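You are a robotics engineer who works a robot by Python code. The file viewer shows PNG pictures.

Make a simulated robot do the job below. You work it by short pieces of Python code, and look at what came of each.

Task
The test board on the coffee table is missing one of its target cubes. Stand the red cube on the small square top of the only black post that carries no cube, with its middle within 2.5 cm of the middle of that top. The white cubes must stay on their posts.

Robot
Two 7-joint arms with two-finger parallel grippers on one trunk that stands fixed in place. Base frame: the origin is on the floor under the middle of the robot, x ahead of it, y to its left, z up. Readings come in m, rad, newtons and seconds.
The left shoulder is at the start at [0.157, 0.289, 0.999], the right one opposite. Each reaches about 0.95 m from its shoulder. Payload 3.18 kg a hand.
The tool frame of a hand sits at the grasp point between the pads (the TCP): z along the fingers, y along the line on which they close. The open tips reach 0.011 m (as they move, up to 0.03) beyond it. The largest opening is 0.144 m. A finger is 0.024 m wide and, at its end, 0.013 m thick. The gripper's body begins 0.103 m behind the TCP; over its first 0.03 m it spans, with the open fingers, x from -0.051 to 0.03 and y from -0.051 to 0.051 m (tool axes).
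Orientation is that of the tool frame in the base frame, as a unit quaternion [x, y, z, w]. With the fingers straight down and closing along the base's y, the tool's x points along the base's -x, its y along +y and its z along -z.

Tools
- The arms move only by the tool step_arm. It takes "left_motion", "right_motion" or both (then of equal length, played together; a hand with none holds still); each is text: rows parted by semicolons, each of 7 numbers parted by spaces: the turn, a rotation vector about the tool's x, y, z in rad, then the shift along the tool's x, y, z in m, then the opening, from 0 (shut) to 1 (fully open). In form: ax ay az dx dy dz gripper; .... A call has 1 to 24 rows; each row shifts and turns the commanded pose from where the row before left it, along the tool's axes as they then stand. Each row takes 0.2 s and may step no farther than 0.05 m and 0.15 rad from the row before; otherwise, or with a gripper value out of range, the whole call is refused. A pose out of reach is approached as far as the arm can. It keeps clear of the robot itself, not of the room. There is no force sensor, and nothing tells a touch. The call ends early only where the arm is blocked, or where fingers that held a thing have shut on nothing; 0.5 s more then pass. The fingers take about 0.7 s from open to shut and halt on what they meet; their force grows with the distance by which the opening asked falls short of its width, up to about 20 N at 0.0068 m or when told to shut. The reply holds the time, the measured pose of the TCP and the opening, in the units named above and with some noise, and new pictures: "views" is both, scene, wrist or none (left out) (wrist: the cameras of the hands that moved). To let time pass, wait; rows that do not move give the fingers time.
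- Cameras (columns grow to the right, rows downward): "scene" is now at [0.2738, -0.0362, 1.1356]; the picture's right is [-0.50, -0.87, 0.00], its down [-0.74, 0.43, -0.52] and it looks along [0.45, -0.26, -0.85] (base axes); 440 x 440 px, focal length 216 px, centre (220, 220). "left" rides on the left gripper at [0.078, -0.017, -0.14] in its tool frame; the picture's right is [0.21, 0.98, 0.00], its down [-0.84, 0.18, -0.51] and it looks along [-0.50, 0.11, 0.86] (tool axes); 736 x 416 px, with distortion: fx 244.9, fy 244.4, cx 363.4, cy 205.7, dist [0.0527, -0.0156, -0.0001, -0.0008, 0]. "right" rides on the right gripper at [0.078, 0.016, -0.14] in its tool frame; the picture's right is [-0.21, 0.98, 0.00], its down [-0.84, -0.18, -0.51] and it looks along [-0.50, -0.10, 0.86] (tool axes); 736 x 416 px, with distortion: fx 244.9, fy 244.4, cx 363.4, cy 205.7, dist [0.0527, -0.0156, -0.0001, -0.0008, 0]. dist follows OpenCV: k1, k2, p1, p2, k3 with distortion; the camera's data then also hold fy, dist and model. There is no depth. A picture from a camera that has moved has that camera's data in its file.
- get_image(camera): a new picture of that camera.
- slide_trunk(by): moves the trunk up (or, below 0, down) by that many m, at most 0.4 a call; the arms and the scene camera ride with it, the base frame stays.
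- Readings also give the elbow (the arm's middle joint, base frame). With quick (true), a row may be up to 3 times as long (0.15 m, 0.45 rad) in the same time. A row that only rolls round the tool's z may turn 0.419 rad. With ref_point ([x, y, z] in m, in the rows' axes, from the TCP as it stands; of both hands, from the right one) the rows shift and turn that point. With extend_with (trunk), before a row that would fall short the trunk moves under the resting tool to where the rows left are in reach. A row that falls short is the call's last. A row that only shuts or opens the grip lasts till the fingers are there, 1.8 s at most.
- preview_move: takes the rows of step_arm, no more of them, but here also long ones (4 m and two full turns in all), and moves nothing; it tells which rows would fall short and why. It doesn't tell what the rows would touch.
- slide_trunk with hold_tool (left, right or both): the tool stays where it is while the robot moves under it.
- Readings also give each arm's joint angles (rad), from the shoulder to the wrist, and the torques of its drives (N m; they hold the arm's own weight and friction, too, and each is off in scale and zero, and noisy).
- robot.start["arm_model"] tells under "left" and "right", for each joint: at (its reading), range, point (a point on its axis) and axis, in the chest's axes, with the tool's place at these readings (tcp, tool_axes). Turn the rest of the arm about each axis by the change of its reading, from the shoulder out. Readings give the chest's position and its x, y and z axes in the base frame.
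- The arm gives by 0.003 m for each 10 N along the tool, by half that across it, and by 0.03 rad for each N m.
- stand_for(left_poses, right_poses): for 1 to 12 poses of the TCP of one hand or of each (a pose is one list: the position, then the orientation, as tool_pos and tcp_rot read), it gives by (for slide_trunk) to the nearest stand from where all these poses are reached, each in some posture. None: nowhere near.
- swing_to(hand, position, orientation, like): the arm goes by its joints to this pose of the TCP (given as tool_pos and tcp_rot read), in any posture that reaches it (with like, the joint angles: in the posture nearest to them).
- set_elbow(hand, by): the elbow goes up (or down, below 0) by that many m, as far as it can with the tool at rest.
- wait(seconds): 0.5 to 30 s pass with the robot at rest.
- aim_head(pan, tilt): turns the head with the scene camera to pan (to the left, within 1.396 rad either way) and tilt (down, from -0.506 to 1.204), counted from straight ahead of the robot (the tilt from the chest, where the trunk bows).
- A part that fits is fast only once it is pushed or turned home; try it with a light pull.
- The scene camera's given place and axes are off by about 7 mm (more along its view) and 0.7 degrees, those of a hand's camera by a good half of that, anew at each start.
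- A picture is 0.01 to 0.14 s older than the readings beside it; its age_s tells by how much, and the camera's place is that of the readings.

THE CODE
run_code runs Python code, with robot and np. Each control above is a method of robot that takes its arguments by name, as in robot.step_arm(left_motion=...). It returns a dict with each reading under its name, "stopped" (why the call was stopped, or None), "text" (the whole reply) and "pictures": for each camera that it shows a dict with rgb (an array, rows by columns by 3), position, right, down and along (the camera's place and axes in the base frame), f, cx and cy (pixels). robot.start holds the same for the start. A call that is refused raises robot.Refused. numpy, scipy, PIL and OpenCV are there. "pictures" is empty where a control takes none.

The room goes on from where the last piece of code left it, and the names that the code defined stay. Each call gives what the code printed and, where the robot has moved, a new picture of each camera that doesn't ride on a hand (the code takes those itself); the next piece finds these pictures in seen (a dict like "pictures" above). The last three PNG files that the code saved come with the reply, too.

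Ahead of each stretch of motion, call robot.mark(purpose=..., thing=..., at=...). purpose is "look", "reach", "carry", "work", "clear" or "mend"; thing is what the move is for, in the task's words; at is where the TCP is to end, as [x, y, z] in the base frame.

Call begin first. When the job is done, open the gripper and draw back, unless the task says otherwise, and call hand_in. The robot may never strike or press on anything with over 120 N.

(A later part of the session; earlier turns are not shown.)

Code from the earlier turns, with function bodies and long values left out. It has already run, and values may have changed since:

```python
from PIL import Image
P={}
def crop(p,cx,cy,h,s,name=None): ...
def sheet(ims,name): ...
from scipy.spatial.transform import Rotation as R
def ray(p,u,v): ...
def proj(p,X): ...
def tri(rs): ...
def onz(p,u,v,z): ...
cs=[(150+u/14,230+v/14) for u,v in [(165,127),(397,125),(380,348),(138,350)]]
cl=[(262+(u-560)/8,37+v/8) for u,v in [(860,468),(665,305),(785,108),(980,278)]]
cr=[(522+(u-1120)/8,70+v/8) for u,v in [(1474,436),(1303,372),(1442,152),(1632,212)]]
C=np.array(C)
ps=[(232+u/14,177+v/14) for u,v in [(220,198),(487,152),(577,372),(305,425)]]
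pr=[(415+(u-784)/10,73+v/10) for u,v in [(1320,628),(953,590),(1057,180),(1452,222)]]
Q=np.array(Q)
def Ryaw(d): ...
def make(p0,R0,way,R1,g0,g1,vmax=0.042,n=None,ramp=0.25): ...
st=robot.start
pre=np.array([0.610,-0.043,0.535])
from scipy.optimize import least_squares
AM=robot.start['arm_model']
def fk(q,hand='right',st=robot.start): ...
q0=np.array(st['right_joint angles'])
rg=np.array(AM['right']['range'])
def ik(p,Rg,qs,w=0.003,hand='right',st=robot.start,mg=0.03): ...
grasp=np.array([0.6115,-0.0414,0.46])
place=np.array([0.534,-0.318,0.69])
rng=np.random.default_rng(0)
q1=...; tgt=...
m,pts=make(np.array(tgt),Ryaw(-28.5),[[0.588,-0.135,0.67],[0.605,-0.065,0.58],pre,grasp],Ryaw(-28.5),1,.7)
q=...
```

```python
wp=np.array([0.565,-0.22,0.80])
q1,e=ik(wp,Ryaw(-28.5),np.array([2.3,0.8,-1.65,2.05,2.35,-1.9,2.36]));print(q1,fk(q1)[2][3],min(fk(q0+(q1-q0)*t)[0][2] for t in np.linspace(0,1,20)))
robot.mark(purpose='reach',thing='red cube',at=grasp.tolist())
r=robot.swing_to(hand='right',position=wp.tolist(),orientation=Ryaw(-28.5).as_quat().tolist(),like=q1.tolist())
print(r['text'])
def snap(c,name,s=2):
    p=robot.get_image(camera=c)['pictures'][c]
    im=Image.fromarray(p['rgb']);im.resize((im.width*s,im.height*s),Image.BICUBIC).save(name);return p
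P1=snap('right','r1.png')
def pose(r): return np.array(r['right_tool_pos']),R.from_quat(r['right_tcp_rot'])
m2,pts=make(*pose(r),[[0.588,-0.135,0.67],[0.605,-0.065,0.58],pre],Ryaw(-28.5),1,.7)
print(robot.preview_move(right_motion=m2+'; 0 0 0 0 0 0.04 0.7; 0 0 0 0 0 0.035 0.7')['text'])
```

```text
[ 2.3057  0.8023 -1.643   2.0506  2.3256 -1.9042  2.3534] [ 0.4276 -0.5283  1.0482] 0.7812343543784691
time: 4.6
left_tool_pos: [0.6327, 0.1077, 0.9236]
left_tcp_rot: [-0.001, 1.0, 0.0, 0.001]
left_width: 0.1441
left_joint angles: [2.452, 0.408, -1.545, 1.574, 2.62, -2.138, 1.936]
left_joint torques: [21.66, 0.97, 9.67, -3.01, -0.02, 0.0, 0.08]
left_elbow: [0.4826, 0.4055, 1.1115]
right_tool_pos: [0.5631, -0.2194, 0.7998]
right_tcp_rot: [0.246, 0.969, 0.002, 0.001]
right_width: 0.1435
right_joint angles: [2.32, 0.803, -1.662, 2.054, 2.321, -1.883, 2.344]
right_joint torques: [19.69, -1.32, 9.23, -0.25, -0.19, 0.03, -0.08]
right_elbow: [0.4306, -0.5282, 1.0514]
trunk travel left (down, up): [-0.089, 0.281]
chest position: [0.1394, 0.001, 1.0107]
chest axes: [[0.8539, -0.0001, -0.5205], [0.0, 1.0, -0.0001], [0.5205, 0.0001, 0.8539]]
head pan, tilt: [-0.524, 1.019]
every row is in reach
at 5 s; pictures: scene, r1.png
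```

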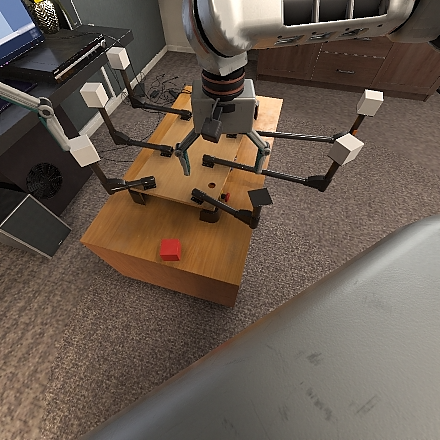

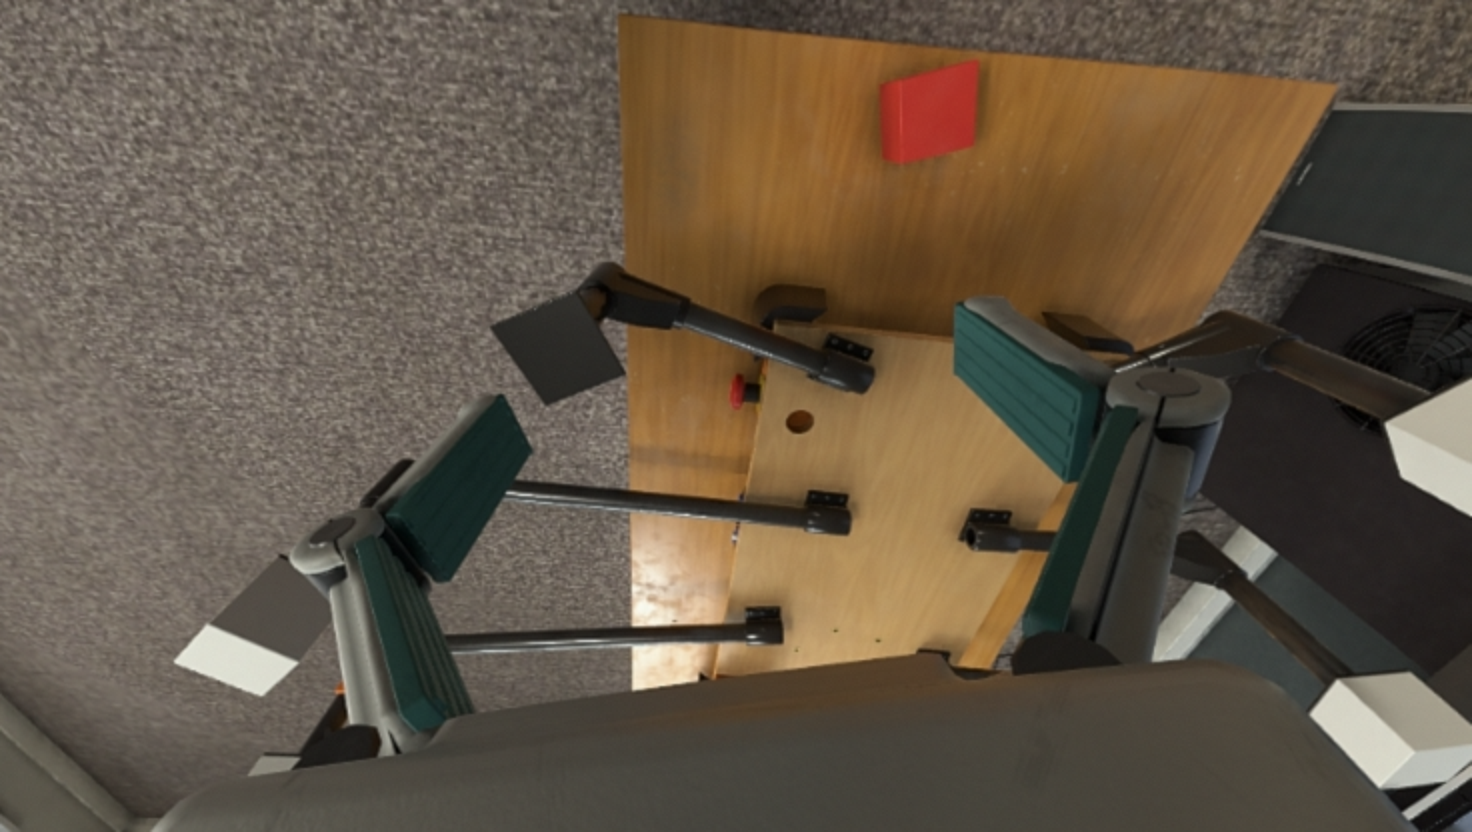

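```python
print([ (proj(P1,x)*2).round(0) for x in C],[ (proj(P1,x)*2).round(0) for x in Q])
c1=[(u/2,v/2) for u,v in [(975,146),(900,164),(900,80),(978,59)]]
p1=[(u/2,v/2) for u,v in [(626,373),(547,405),(490,327),(577,291)]]
C2=[];Q2=[]
for i in range(4):
    X,e=tri([ray(P['left'],*cl[i]),ray(P['right'],*cr[i]),ray(P1,*c1[i])]);C2.append(X);print(X,e)
for i in range(4):
    X,e=tri([ray(P['right'],*pr[i]),ray(P1,*p1[i])]);Q2.append(X);print(X,e)
def desc(Q):
    Q=np.array(Q);print(Q.mean(0),np.array([np.linalg.norm(Q[i]-Q[i-1]) for i in range(4)]),np.array([np.degrees(np.arctan2(*(Q[i]-Q[i-1])[[1,0]])) for i in range(4)]))
desc(C2);desc(Q2)
print('table corner R',tri([ray(P1,619/2,15/2),ray(P['right'],973/2,8/2)]))
print('table corner L',tri([ray(P1,1338/2,85/2),ray(P['left'],789/2,366/2),ray(P['right'],1298/2,329/2)]))
```

```text
[array([970., 149.]), array([899., 165.]), array([897.,  83.]), array([974.,  62.])] [array([634., 370.]), array([557., 400.]), array([503., 323.]), array([584., 286.])]
[ 0.6504 -0.0289  0.4832] [0.0013, 0.0019, 0.0028]
[ 0.6217 -0.0797  0.4861] [0.0006, 0.0012, 0.0014]
[ 0.5728 -0.0521  0.4835] [0.0011, 0.0015, 0.0024]
[ 0.5989 -0.0021  0.4837] [0.001, 0.0016, 0.0025]
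[ 0.5667 -0.3024  0.6624] [0.0007, 0.0007]
[ 0.5491 -0.3579  0.6621] [0.0014, 0.0014]
[ 0.4937 -0.3402  0.6634] [0.0012, 0.0012]
[ 0.5121 -0.2852  0.6628] [0.0014, 0.0014]
[ 0.6109 -0.0407  0.4841] [0.058  0.0584 0.0562 0.0564] [ -27.5466 -119.398   150.5553   62.4259]
[ 0.5304 -0.3214  0.6627] [0.0573 0.0583 0.0581 0.058 ] [ -17.4671 -107.6316  162.2956   71.5912]
table corner R (array([ 0.3947, -0.1863,  0.4214]), [0.0006, 0.0006])
table corner L (array([0.8306, 0.242 , 0.4238]), [0.0027, 0.0014, 0.0025])
at 5 s; pictures: none, as the robot has not moved
```

```python
pre=np.array([0.611,-0.042,0.53])
m2,pts=make(*pose(r),[[0.588,-0.135,0.67],[0.605,-0.065,0.58],pre],Ryaw(-28.5),1,.7)
r=robot.step_arm(right_motion=m2)
print(r['text'])
P2=snap('right','r2.png')
print([ (proj(P2,x)*2).round(0) for x in C2])
```

```text
time: 7.2
left_tool_pos: [0.633, 0.1076, 0.9233]
left_tcp_rot: [-0.001, 1.0, 0.0, 0.001]
left_width: 0.1441
left_joint angles: [2.454, 0.408, -1.545, 1.574, 2.62, -2.138, 1.936]
left_joint torques: [22.13, 1.22, 9.83, -3.08, 0.07, -0.04, 0.1]
left_elbow: [0.4826, 0.4055, 1.1115]
right_tool_pos: [0.6127, -0.0414, 0.5285]
right_tcp_rot: [0.247, 0.969, -0.004, 0.0]
right_width: 0.1016
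right_joint angles: [1.801, 0.229, -1.754, 1.457, 1.735, -1.546, 2.251]
right_joint torques: [23.82, -1.18, 9.82, 3.59, -0.16, 0.1, -0.15]
right_elbow: [0.497, -0.3427, 0.8815]
right joints allow a turn about the tool's z of: [0.698, -5.236]
trunk travel left (down, up): [-0.089, 0.281]
chest position: [0.1398, 0.0009, 1.0106]
chest axes: [[0.8535, 0.0, -0.521], [0.0, 1.0, 0.0], [0.521, 0.0, 0.8535]]
head pan, tilt: [-0.524, 1.019]
[array([805., 392.]), array([672., 417.]), array([636., 291.]), array([782., 258.])]
at 7 s; pictures: scene, r2.png
```

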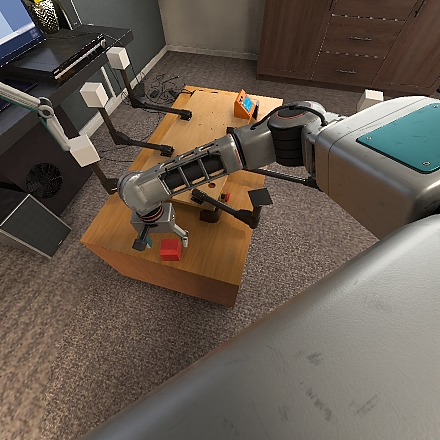

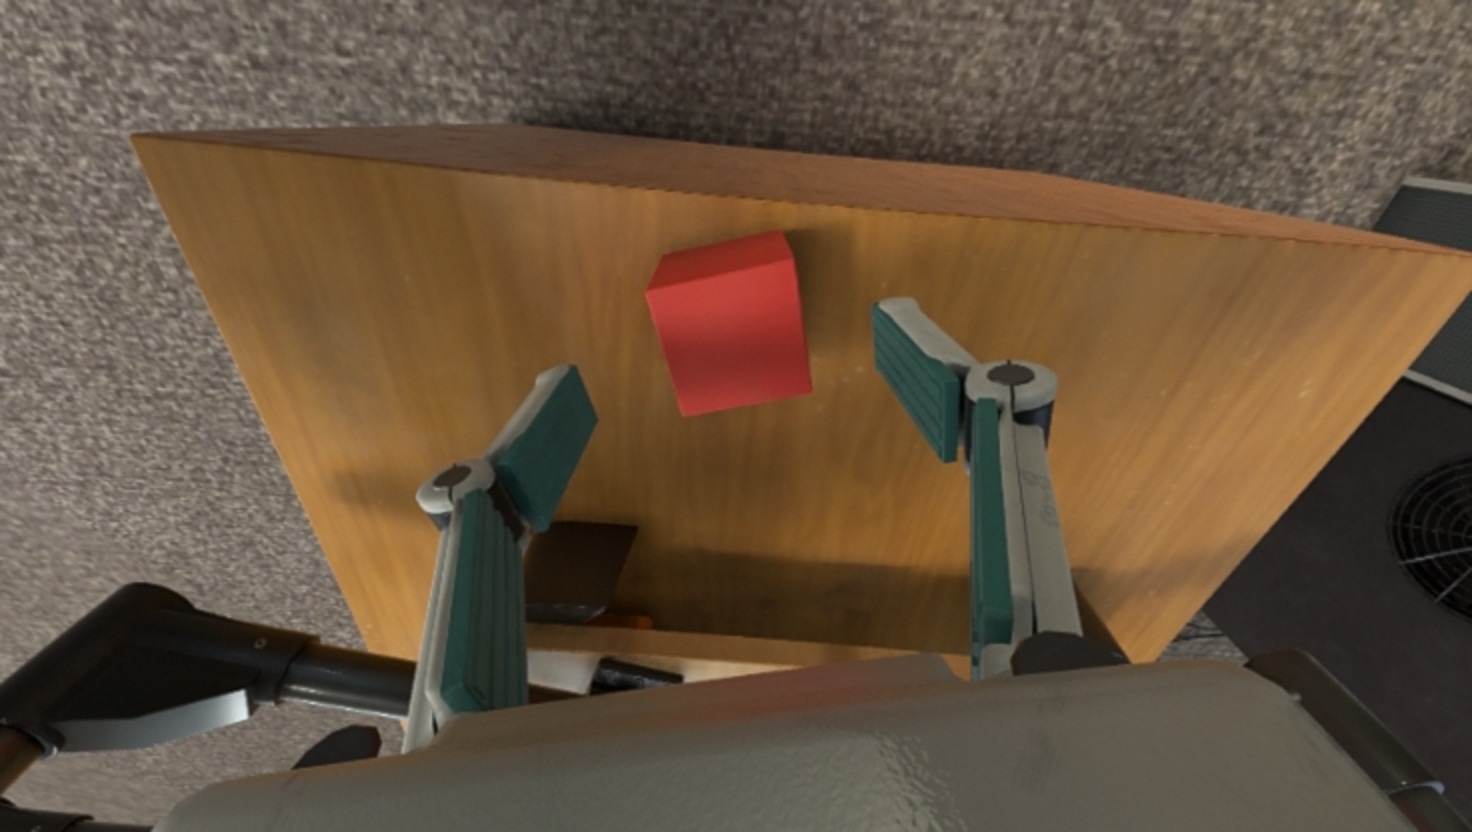

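```python
c2=[(u/2,v/2) for u,v in [(812,391),(682,416),(646,291),(793,258)]]
C3=[]
for i in range(4):
    X,e=tri([ray(P['right'],*cr[i]),ray(P1,*c1[i]),ray(P2,*c2[i])]);C3.append(X);print(X,e)
desc(C3)
desc([onz(P2,*c,0.484) for c in c2])
def corners(x,y,zt,yaw,s,h):
    Rz=R.from_euler('z',yaw,degrees=True)
    T=[np.array([x,y,zt])+Rz.apply([a*s/2,b*s/2,0]) for a,b in [(1,1),(1,-1),(-1,-1),(-1,1)]]
    return np.array(T+[t-[0,0,h] for t in T])
def f(v):
    K=corners(v[0],v[1],0.484,v[2],v[3],v[4])
    return np.concatenate([proj(P2,K[i])-np.array(c) for i,c in zip([0,1,2,3,6,7],c2+[(332,128),(390.5,115)])])
s=least_squares(f,[.611,-.04,-28,.057,.057]);print(s.x,s.fun)
# finger tips in tool frame, as a check of the camera
p,Rr=pose(r)
for uv,y in [((873,306),.0508),((875,366),.0508),((575,365),-.0508),((598,420),-.0508)]:
    o,d=ray(P2,uv[0]/2,uv[1]/2);o=Rr.inv().apply(o-p);d=Rr.inv().apply(d);print(o+d*(y-o[1])/d[1],o+d*(0.022-o[2])/d[2])
```

```text
[ 0.6529 -0.0265  0.4791] [0.0018, 0.0015, 0.0013]
[ 0.6237 -0.0777  0.4822] [0.0016, 0.0001, 0.0016]
[ 0.5744 -0.0498  0.4791] [0.0012, 0.0013, 0.0015]
[0.6015 0.0012 0.4781] [0.0017, 0.001, 0.0017]
[ 0.6131 -0.0382  0.4796] [0.0584 0.0591 0.0567 0.0578] [ -28.3058 -119.6836  150.5119   62.0378]
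[ 0.6133 -0.0378  0.484 ] [0.0569 0.0576 0.057  0.0566] [ -28.4579 -117.9031  150.538    62.0022]
[  0.6134  -0.0376 -28.5951   0.0568   0.0556] [ 0.0372  0.3614  0.7537 -0.4737 -0.1887 -0.2375  0.2396  0.4873 -0.6266
 -0.0937 -0.2937 -0.1256]
[0.0209 0.0508 0.0044] [0.0141 0.0548 0.022 ]
[-0.0008  0.0508  0.0068] [-0.0088  0.0542  0.022 ]
[ 0.0158 -0.0508  0.0183] [ 0.0144 -0.0524  0.022 ]
[-0.0078 -0.0508  0.0186] [-0.0096 -0.0522  0.022 ]
at 7 s; pictures: none, as the robot has not moved
```

```python
grasp=np.array([0.613,-0.039,0.463])
m3,pts=make(*pose(r),[grasp],Ryaw(-28.5),.7,.7,n=4,ramp=0.3)
r=robot.step_arm(right_motion=m3+'; 0 0 0 0 0 0 0')
print(r['text']);rg_=r
P3=snap('right','r3.png')
```

```text
time: 9.5
left_tool_pos: [0.633, 0.1077, 0.9231]
left_tcp_rot: [-0.001, 1.0, 0.0, 0.0]
left_width: 0.1441
left_joint angles: [2.452, 0.408, -1.545, 1.574, 2.62, -2.138, 1.934]
left_joint torques: [22.84, 0.85, 9.7, -2.87, 0.08, -0.09, 0.12]
left_elbow: [0.4861, 0.4026, 1.114]
right_tool_pos: [0.6124, -0.0413, 0.4629]
right_tcp_rot: [0.244, 0.97, 0.002, -0.002]
right_width: 0.058
right_joint angles: [1.682, 0.19, -1.761, 1.321, 1.616, -1.442, 2.147]
right_joint torques: [22.8, -2.19, 8.38, 3.78, -0.05, 0.07, -0.17]
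right_elbow: [0.4818, -0.3282, 0.8389]
right joints allow a turn about the tool's z of: [0.873, -5.061]
trunk travel left (down, up): [-0.089, 0.281]
chest position: [0.1397, 0.0009, 1.0106]
chest axes: [[0.8535, 0.0, -0.5211], [0.0, 1.0, 0.0], [0.5211, 0.0, 0.8535]]
head pan, tilt: [-0.524, 1.019]
at 10 s; pictures: scene, r3.png
```

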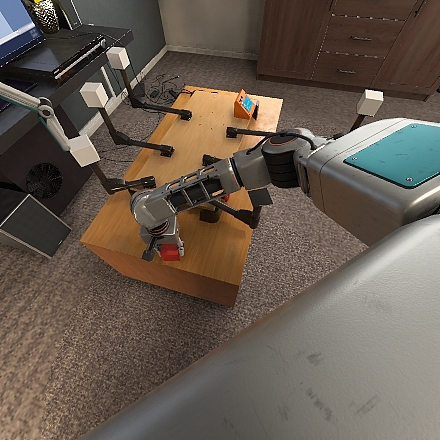

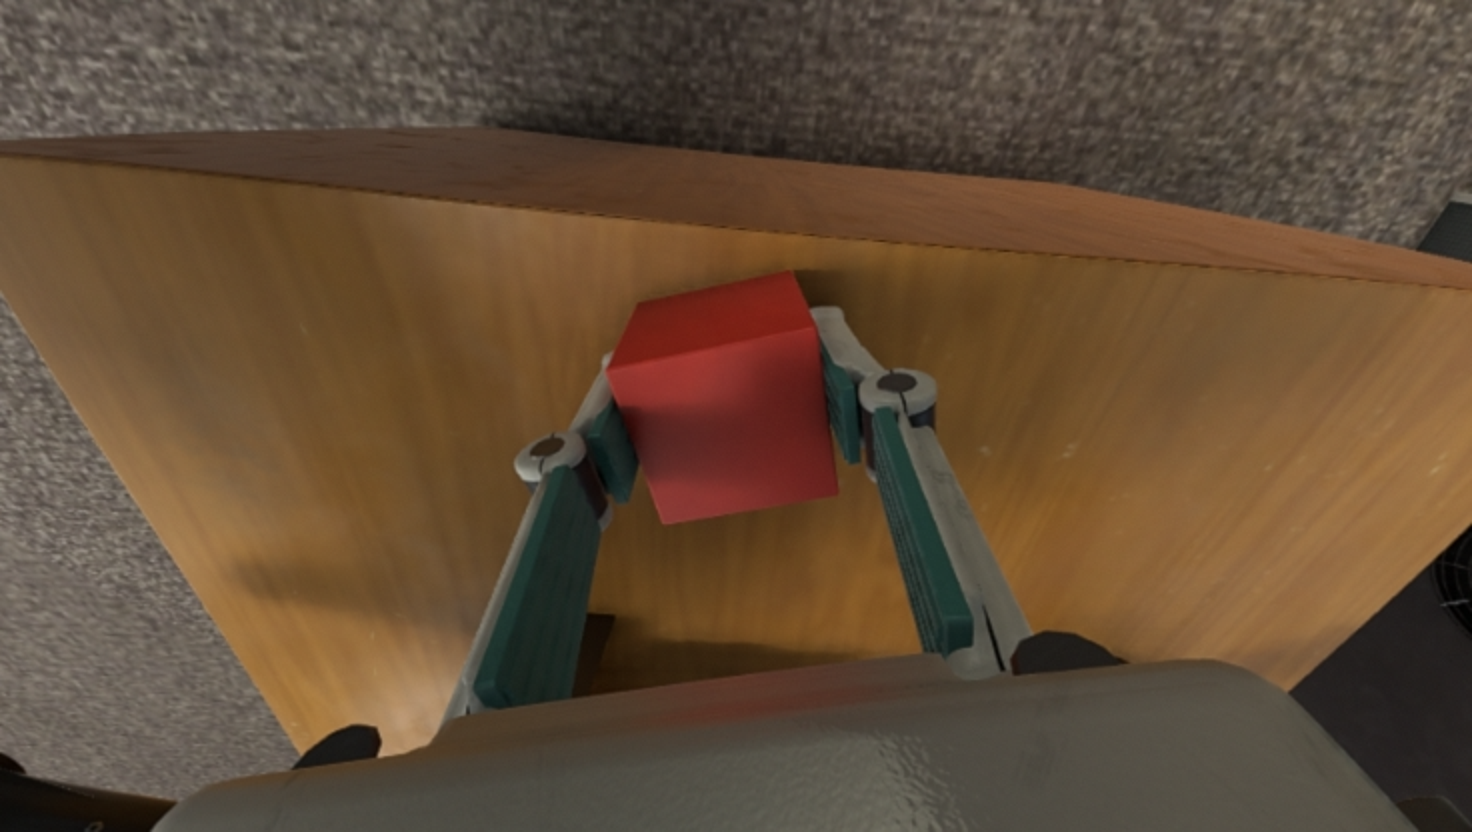

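```python
c3=[(u/2,v/2) for u,v in [(838,494),(663,524),(607,371),(816,327),(638,304),(793,270)]]
for S in [0.058,0.059,0.06]:
    def f(v):
        K=corners(v[0],v[1],v[2],v[3],S,v[4])
        return np.concatenate([proj(P3,K[i])-np.array(c) for i,c in zip([0,1,2,3,6,7],c3)])
    s=least_squares(f,[.611,-.04,.48,-28,.057]);print(S,s.x,np.abs(s.fun).max())
    p,Rr=pose(r);print(' bottom centre in tool',Rr.inv().apply(np.array([s.x[0],s.x[1],s.x[2]-s.x[4]])-p))
above=np.array([0.531,-0.321,0.74])
m4,pts=make(*pose(r),[[0.611,-0.046,0.52],[0.597,-0.095,0.63],[0.572,-0.18,0.735],[0.548,-0.265,0.765],above],Ryaw(-17.5),0,0,ramp=0.2)
print(pts)
print(robot.preview_move(right_motion=m4+'; 0 0 0 0 0 0.04 0; 0 0 0 0 0 -0.05 0; 0 0 0 0 0 -0.05 0; 0 0 0 0 0 -0.04 0')['text'])
```

```text
0.058 [  0.6153  -0.039    0.4809 -28.0355   0.0573] 0.8283167038384249
 bottom centre in tool [-0.0017  0.0033  0.0393]
0.059 [  0.6164  -0.0399   0.4788 -28.0355   0.0583] 0.8283167565618328
 bottom centre in tool [-0.0031  0.003   0.0424]
0.06 [  0.6175  -0.0408   0.4767 -28.0355   0.0593] 0.8283166660265238
 bottom centre in tool [-0.0045  0.0027  0.0455]
[[ 0.6124 -0.0414  0.4695]
 [ 0.612  -0.0425  0.4894]
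 [ 0.6109 -0.0463  0.5223]
 [ 0.6077 -0.0574  0.5602]
 [ 0.6028 -0.0749  0.5955]
 [ 0.5971 -0.0947  0.6295]
 [ 0.5911 -0.1151  0.6631]
 [ 0.5844 -0.1377  0.6952]
 [ 0.5766 -0.1643  0.7236]
 [ 0.5672 -0.1968  0.7443]
 [ 0.5573 -0.2323  0.7592]
 [ 0.5466 -0.2699  0.7648]
 [ 0.5376 -0.2998  0.7545]
 [ 0.5326 -0.3159  0.7439]
 [ 0.531  -0.321   0.74  ]]
every row is in reach
at 10 s; pictures: scene
```

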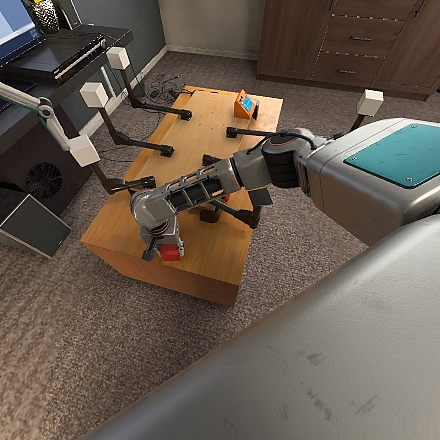

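```python
above=np.array([0.531,-0.321,0.742])
m4,pts=make(*pose(r),[[0.611,-0.046,0.52],[0.597,-0.095,0.63],[0.572,-0.18,0.735],[0.548,-0.265,0.765],above],Ryaw(-17.5),0,0,ramp=0.2)
robot.mark(purpose='carry',thing='red cube',at=[0.531,-0.321,0.699])
r=robot.step_arm(right_motion=m4)
print(r['text'])
P4=snap('right','r4.png');S4=robot.get_image(camera='scene')['pictures']['scene']
crop(S4,262,190,50,10,'s4.png')
print(crop(P4,360,170,70,8,'r4z.png')[1])
print([(proj(P4,x)*2).round(0) for x in Q2])
```

```text
time: 13.0
left_tool_pos: [0.633, 0.1076, 0.9233]
left_tcp_rot: [-0.001, 1.0, 0.0, 0.001]
left_width: 0.1441
left_joint angles: [2.454, 0.408, -1.545, 1.574, 2.62, -2.138, 1.934]
left_joint torques: [22.6, 0.27, 9.57, -2.96, 0.07, -0.08, 0.13]
left_elbow: [0.4861, 0.4026, 1.114]
right_tool_pos: [0.5306, -0.3223, 0.742]
right_tcp_rot: [0.154, 0.988, 0.0, 0.002]
right_width: 0.058
right_joint angles: [2.176, 1.117, -1.656, 2.196, 2.154, -1.848, 1.972]
right_joint torques: [16.51, -0.93, 9.24, 0.95, -0.1, -0.05, -0.1]
right_elbow: [0.345, -0.5997, 1.005]
right joints allow a turn about the tool's z of: [1.047, -5.585]
trunk travel left (down, up): [-0.089, 0.281]
chest position: [0.1397, 0.0009, 1.0106]
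chest axes: [[0.8535, 0.0, -0.521], [0.0001, 1.0, 0.0], [0.521, -0.0001, 0.8535]]
head pan, tilt: [-0.524, 1.019]
(290, 100)
[array([793., 362.]), array([678., 384.]), array([643., 270.]), array([774., 243.])]
at 13 s; pictures: scene, r4.png, s4.png, r4z.png
```

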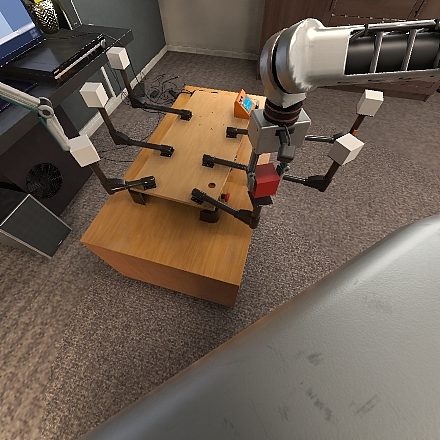

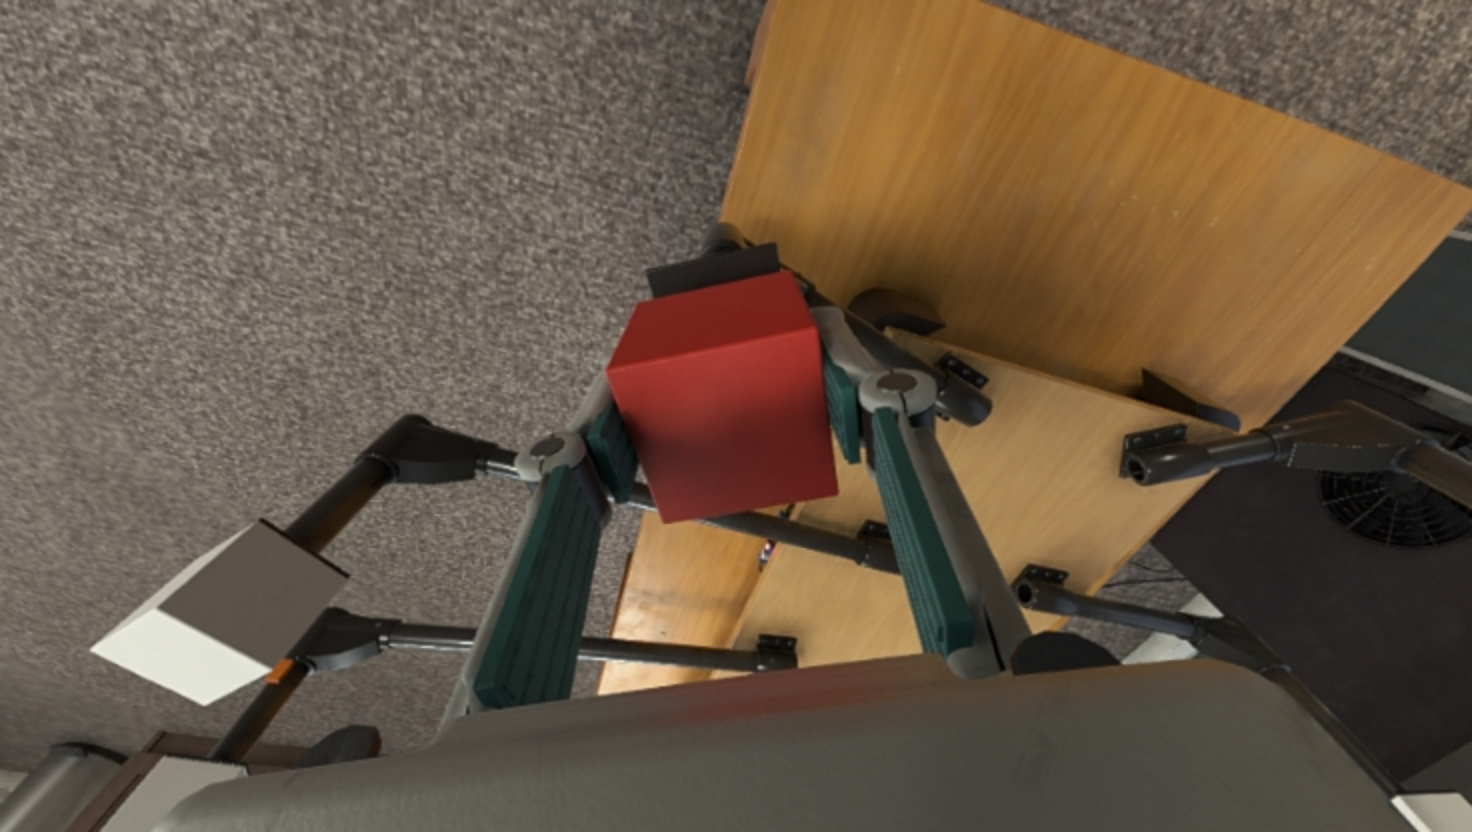

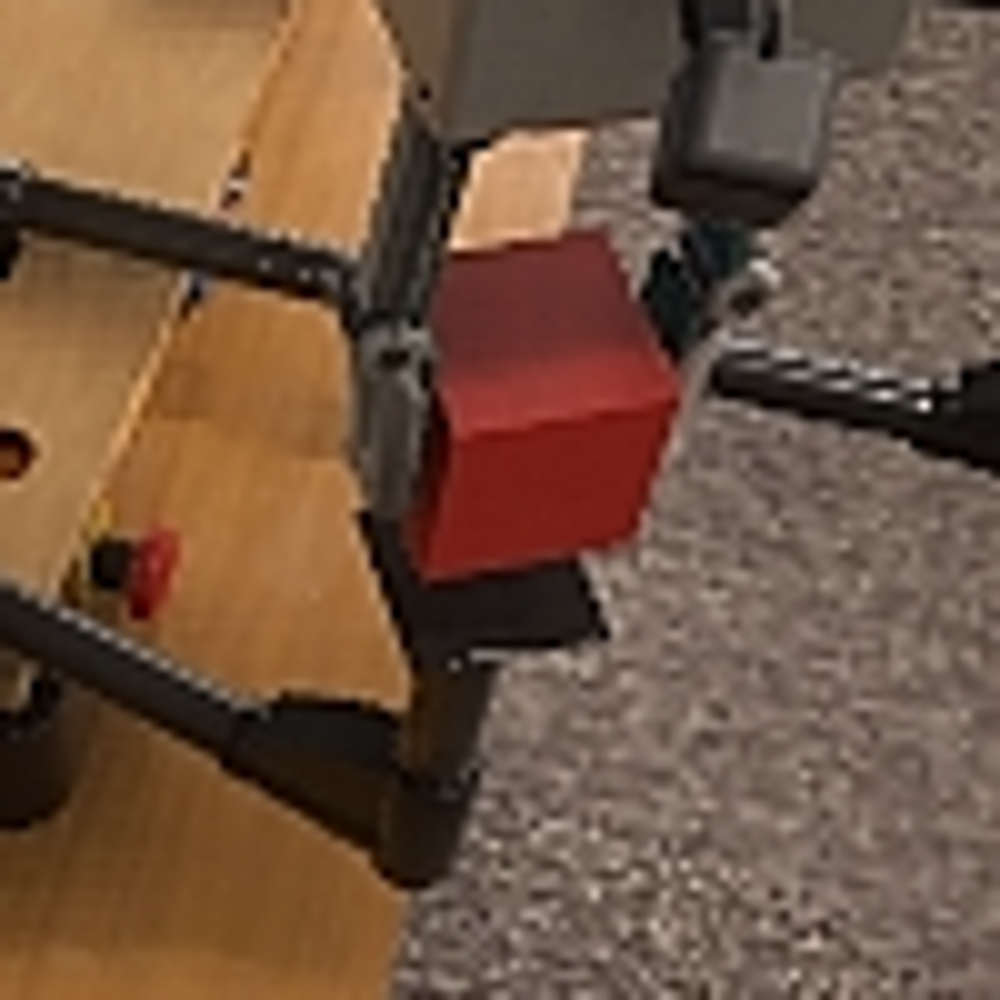

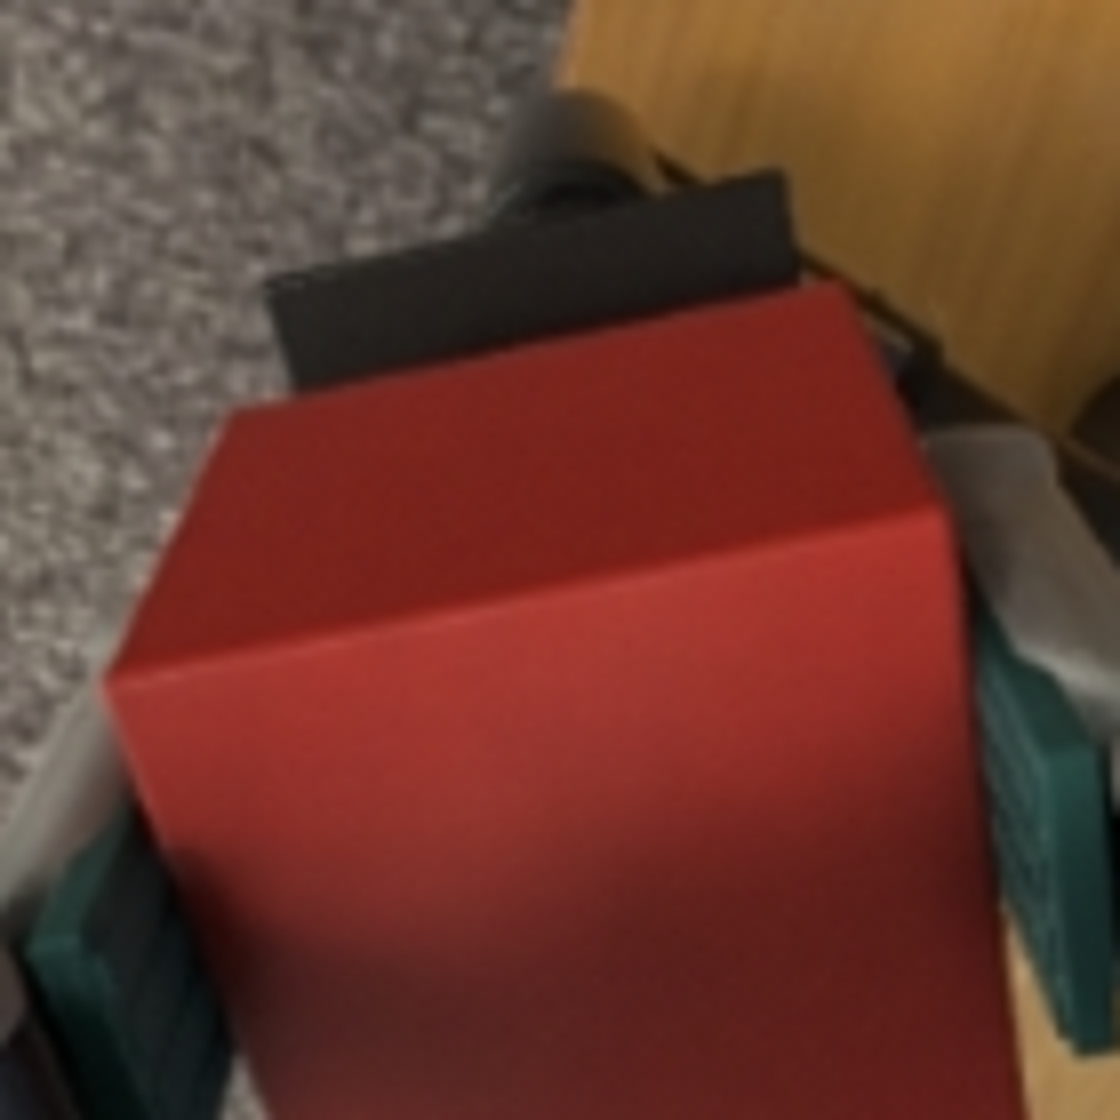

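```python
def adj(p,e):
    B=np.array([p['right'],p['down'],p['along']]).T
    B2=B@R.from_rotvec(e[3:]).as_matrix()
    q=dict(p);q['position']=p['position']+B@e[:3];q['right'],q['down'],q['along']=B2.T;return q
z4=lambda u,v:(290+u/8,100+v/8)
p4=[z4(263,283),z4(783,171)]
c4=[(419,247),(331.5,262),z4(104,683),z4(945,506),z4(232,412),z4(840,279)]
s4=[(212+u/10,140+v/10) for u,v in [(605,230),(682,397),(458,437),(636,540),(425,583)]]
pg,Rg=pose(rg_);pn,Rn=pose(r)
def model(v):
    K=corners(v[0],v[1],v[2],v[3],v[4],v[4]);T=corners(v[5],v[6],v[7],v[8],v[9],0)
    Kg=corners(v[10],v[11],v[2],v[12],v[4],v[4])
    Kn=pn+(Rn*Rg.inv()).apply(Kg-pg)
    return K,T,Kg,Kn
def f(v):
    K,T,Kg,Kn=model(v);es,el,er=v[13:19],v[19:25],v[25:31]
    out=[]
    def add(p,e,X,uv):
        q=adj(p,e)
        for x,c in zip(X,uv):out.append((proj(q,x)-np.array(c))/0.6)
    add(P['scene'],es,K,cs);add(P['scene'],es,T,ps);add(S4,es,Kn[[1,2,3,6,7]],s4)
    add(P['left'],el,K,cl)
    add(P['right'],er,K,cr);add(P['right'],er,T,pr);add(P1,er,K,c1);add(P1,er,T,p1)
    add(P2,er,K[[0,1,2,3,6,7]],c2+[(332,128),(390.5,115)]);add(P3,er,Kg[[0,1,2,3,6,7]],c3)
    add(P4,er,Kn[[0,1,2,3,6,7]],c4);add(P4,er,T[[2,3]],p4)
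    out+= [es[:3]/.006,es[3:]/.01,el[:3]/.003,el[3:]/.006,er[:3]/.003,er[3:]/.006,[Rg.inv().apply(Kg.mean(0)-pg)[1]/.001]]
    return np.concatenate(out)
v0=np.r_[.612,-.04,.483,-28.5,.058,.531,-.321,.66,-17.5,.058,.613,-.041,-28.3,np.zeros(18)]
s=least_squares(f,v0,x_scale='jac');print(s.x,np.sqrt((s.fun**2).mean()))
print('sd',np.sqrt(np.diag(np.linalg.inv(s.jac.T@s.jac)))[:13])
K,T,Kg,Kn=model(s.x);print('cube bottom',Kn[4:].mean(0),'top',T[:4].mean(0),'delta',T[:4].mean(0)-Kn[4:].mean(0));BA=s.x
```

```text
[  0.6158  -0.0423   0.4793 -28.5989   0.0574   0.533   -0.3243   0.6621
 -17.9511   0.0575   0.6164  -0.0426 -28.0842   0.0056  -0.0019  -0.0134
  -0.0014   0.0008   0.0019  -0.0003   0.0017   0.0011  -0.0047  -0.0004
   0.0001  -0.0024   0.0015   0.0044  -0.0025   0.0016   0.0023] 0.6089428414321197
sd [0.0015 0.0011 0.0027 0.2679 0.0003 0.0014 0.0009 0.0028 0.3377 0.0004
 0.0015 0.001  0.2045]
cube bottom [ 0.5351 -0.3231  0.701 ] top [ 0.533  -0.3243  0.6621] delta [-0.0021 -0.0012 -0.039 ]
at 13 s; pictures: none, as the robot has not moved
```

```python
p,Rr=pose(r);d=np.array([-0.002,-0.001,-0.040])
rows='; '.join('0 0 0 '+' '.join(f'{x:.5f}' for x in Rr.inv().apply(d*k))+' 0' for k in [.25,.33,.22,.12,.05,.03])
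robot.mark(purpose='carry',thing='red cube',at=(p+d).tolist())
r=robot.step_arm(right_motion=rows);print(r['text'])
P5=snap('right','r5.png');S5=robot.get_image(camera='scene')['pictures']['scene']
crop(S5,262,190,50,10,'s5.png');crop(P5,360,170,70,8,'r5z.png')
```

```text
time: 14.4
left_tool_pos: [0.6328, 0.1078, 0.9235]
left_tcp_rot: [-0.001, 1.0, 0.0, 0.001]
left_width: 0.1441
left_joint angles: [2.452, 0.408, -1.545, 1.574, 2.62, -2.138, 1.934]
left_joint torques: [22.04, 0.69, 9.64, -3.2, -0.03, 0.02, 0.09]
left_elbow: [0.4825, 0.4047, 1.1125]
right_tool_pos: [0.5268, -0.3204, 0.704]
right_tcp_rot: [0.154, 0.988, 0.001, 0.001]
right_width: 0.058
right_joint angles: [2.086, 1.119, -1.669, 2.197, 2.033, -1.775, 1.944]
right_joint torques: [14.75, 0.92, 7.61, 1.57, -0.24, -0.12, -0.16]
right_elbow: [0.3433, -0.6029, 0.9921]
right joints allow a turn about the tool's z of: [1.047, -5.411]
trunk travel left (down, up): [-0.089, 0.281]
chest position: [0.1394, 0.001, 1.0108]
chest axes: [[0.854, -0.0001, -0.5203], [0.0, 1.0, -0.0002], [0.5203, 0.0001, 0.854]]
head pan, tilt: [-0.524, 1.019]
at 14 s; pictures: scene, r5.png, s5.png, r5z.png
```

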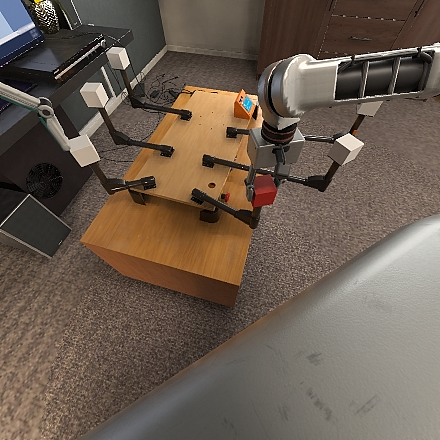

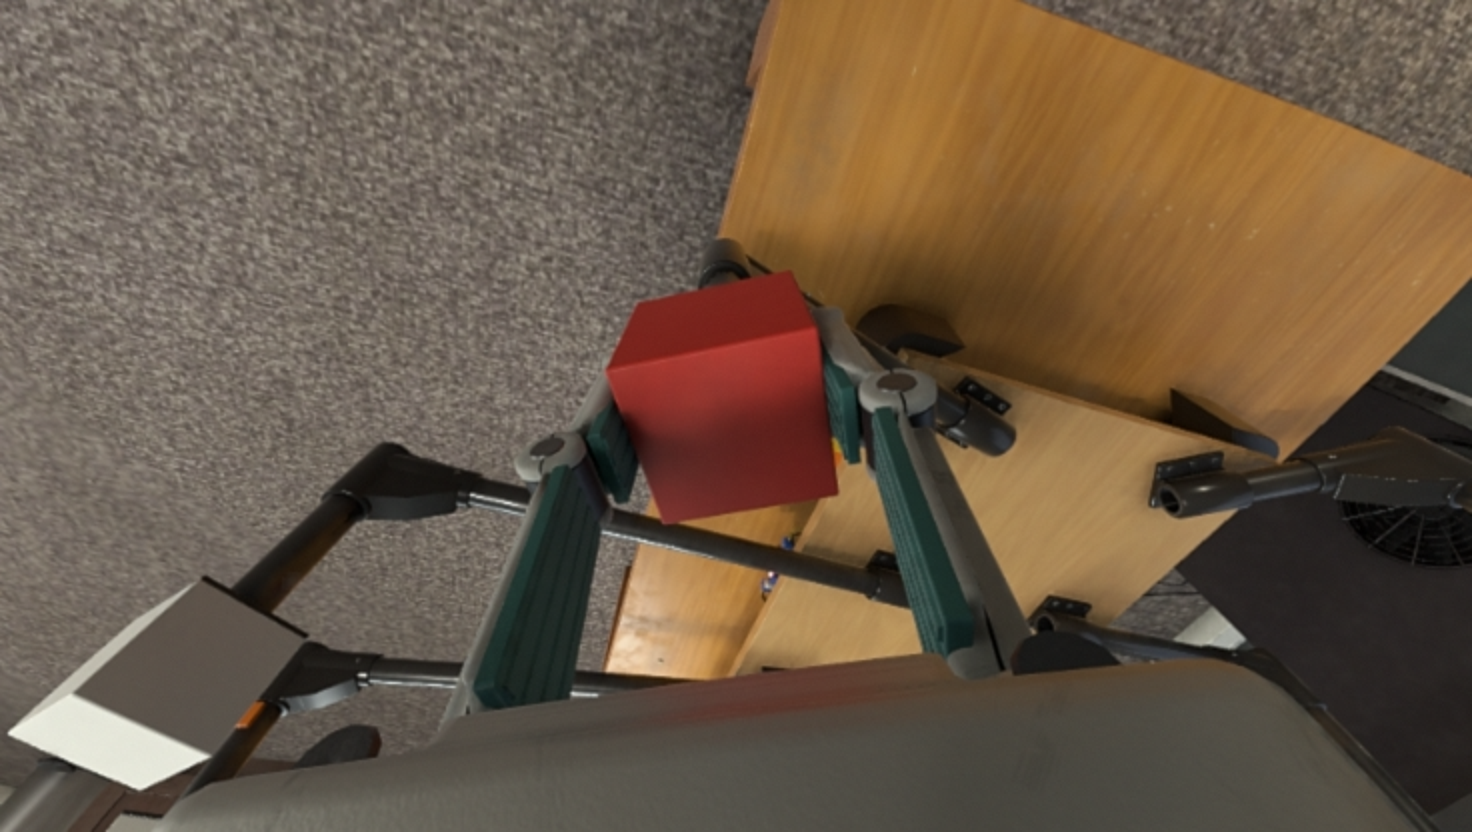

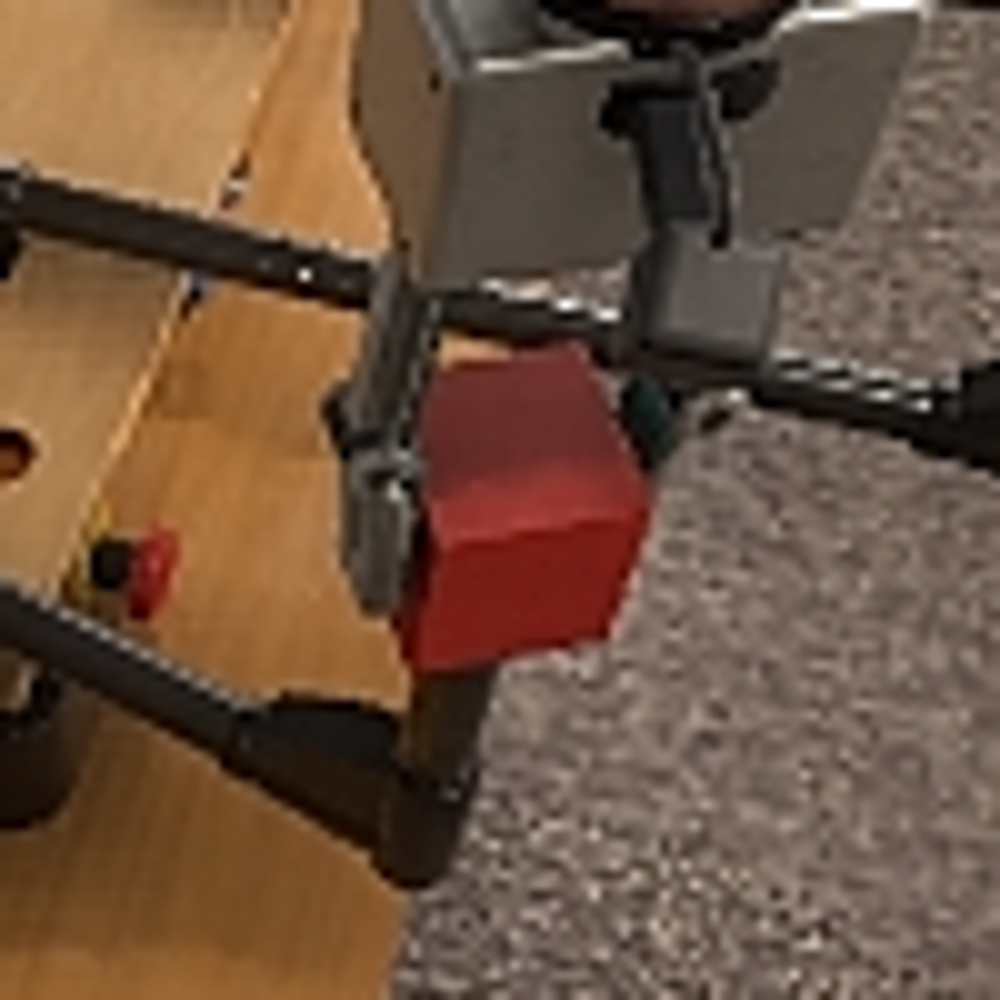

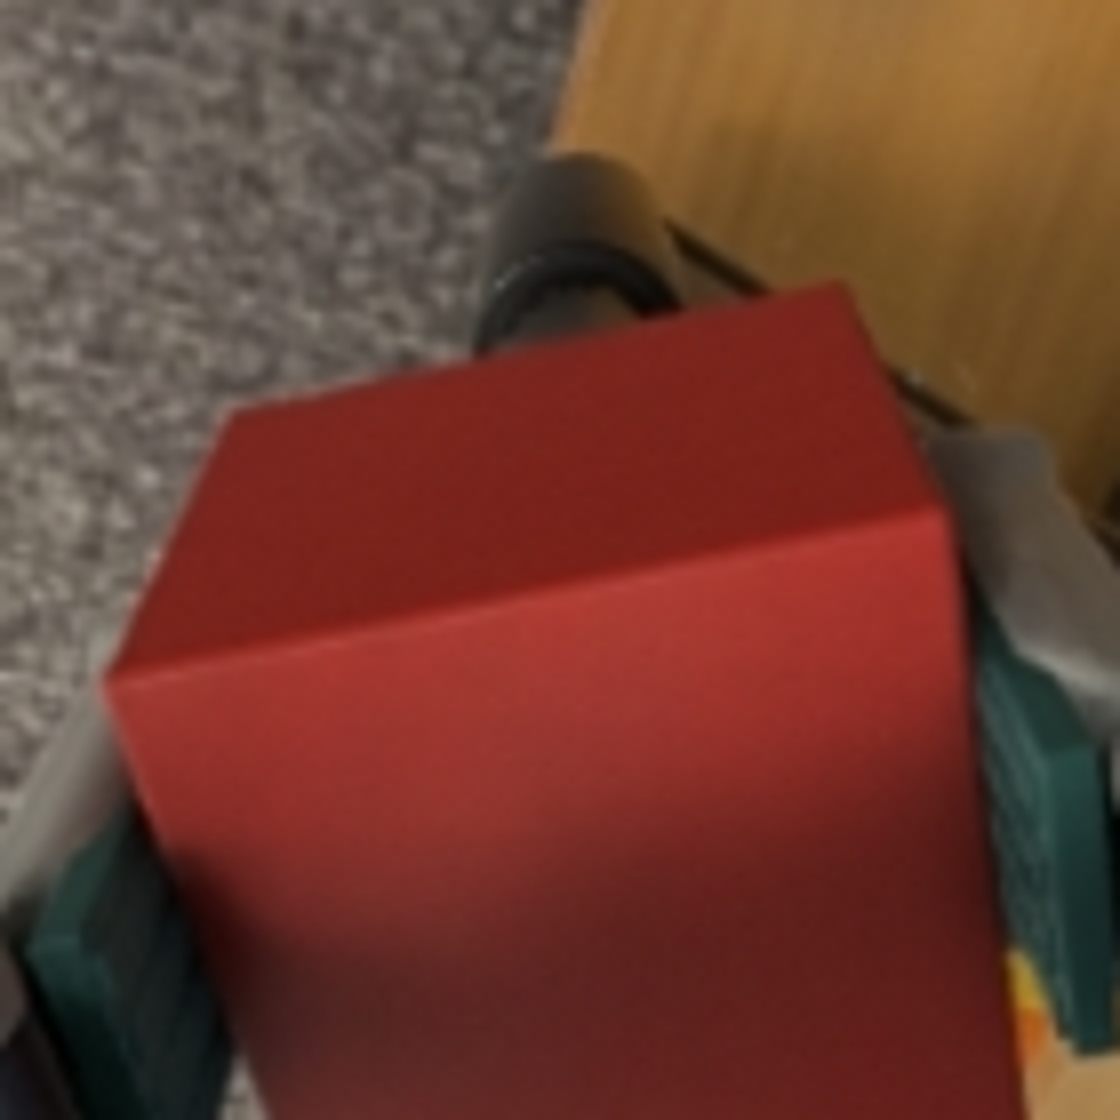

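```python
p,Rr=pose(r)
robot.mark(purpose='clear',thing='red cube',at=(p+[0,0,0.14]).tolist())
rows='0 0 0 0 0 0 0.7; '+'; '.join(f'0 0 0 0 0 {-d} {g}' for d,g in [(.012,.76),(.03,.84),(.04,.92),(.038,1),(.02,1)])
r=robot.step_arm(right_motion=rows);print(r['text'])
P6=snap('right','r6.png');S6=snap('scene','s6.png',3)
crop(P6,360,150,50,10,'r6z.png')
```

```text
time: 16.6
left_tool_pos: [0.6331, 0.1076, 0.9228]
left_tcp_rot: [-0.001, 1.0, 0.0, 0.0]
left_width: 0.1441
left_joint angles: [2.452, 0.408, -1.546, 1.574, 2.62, -2.138, 1.934]
left_joint torques: [23.18, 1.08, 9.84, -2.69, 0.13, -0.1, 0.17]
left_elbow: [0.4822, 0.4035, 1.1134]
right_tool_pos: [0.5274, -0.3214, 0.8411]
right_tcp_rot: [0.155, 0.988, -0.001, 0.0]
right_width: 0.1439
right_joint angles: [2.409, 1.103, -1.623, 2.169, 2.485, -2.056, 2.075]
right_joint torques: [16.64, -3.63, 8.8, -1.34, -0.02, -0.1, -0.07]
right_elbow: [0.3424, -0.5995, 1.0504]
right joints allow a turn about the tool's z of: [1.222, -5.585]
trunk travel left (down, up): [-0.089, 0.281]
chest position: [0.1398, 0.0009, 1.0105]
chest axes: [[0.8534, 0.0, -0.5213], [0.0, 1.0, 0.0], [0.5213, 0.0, 0.8534]]
head pan, tilt: [-0.524, 1.019]
at 17 s; pictures: scene, r6.png, s6.png, r6z.png
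```

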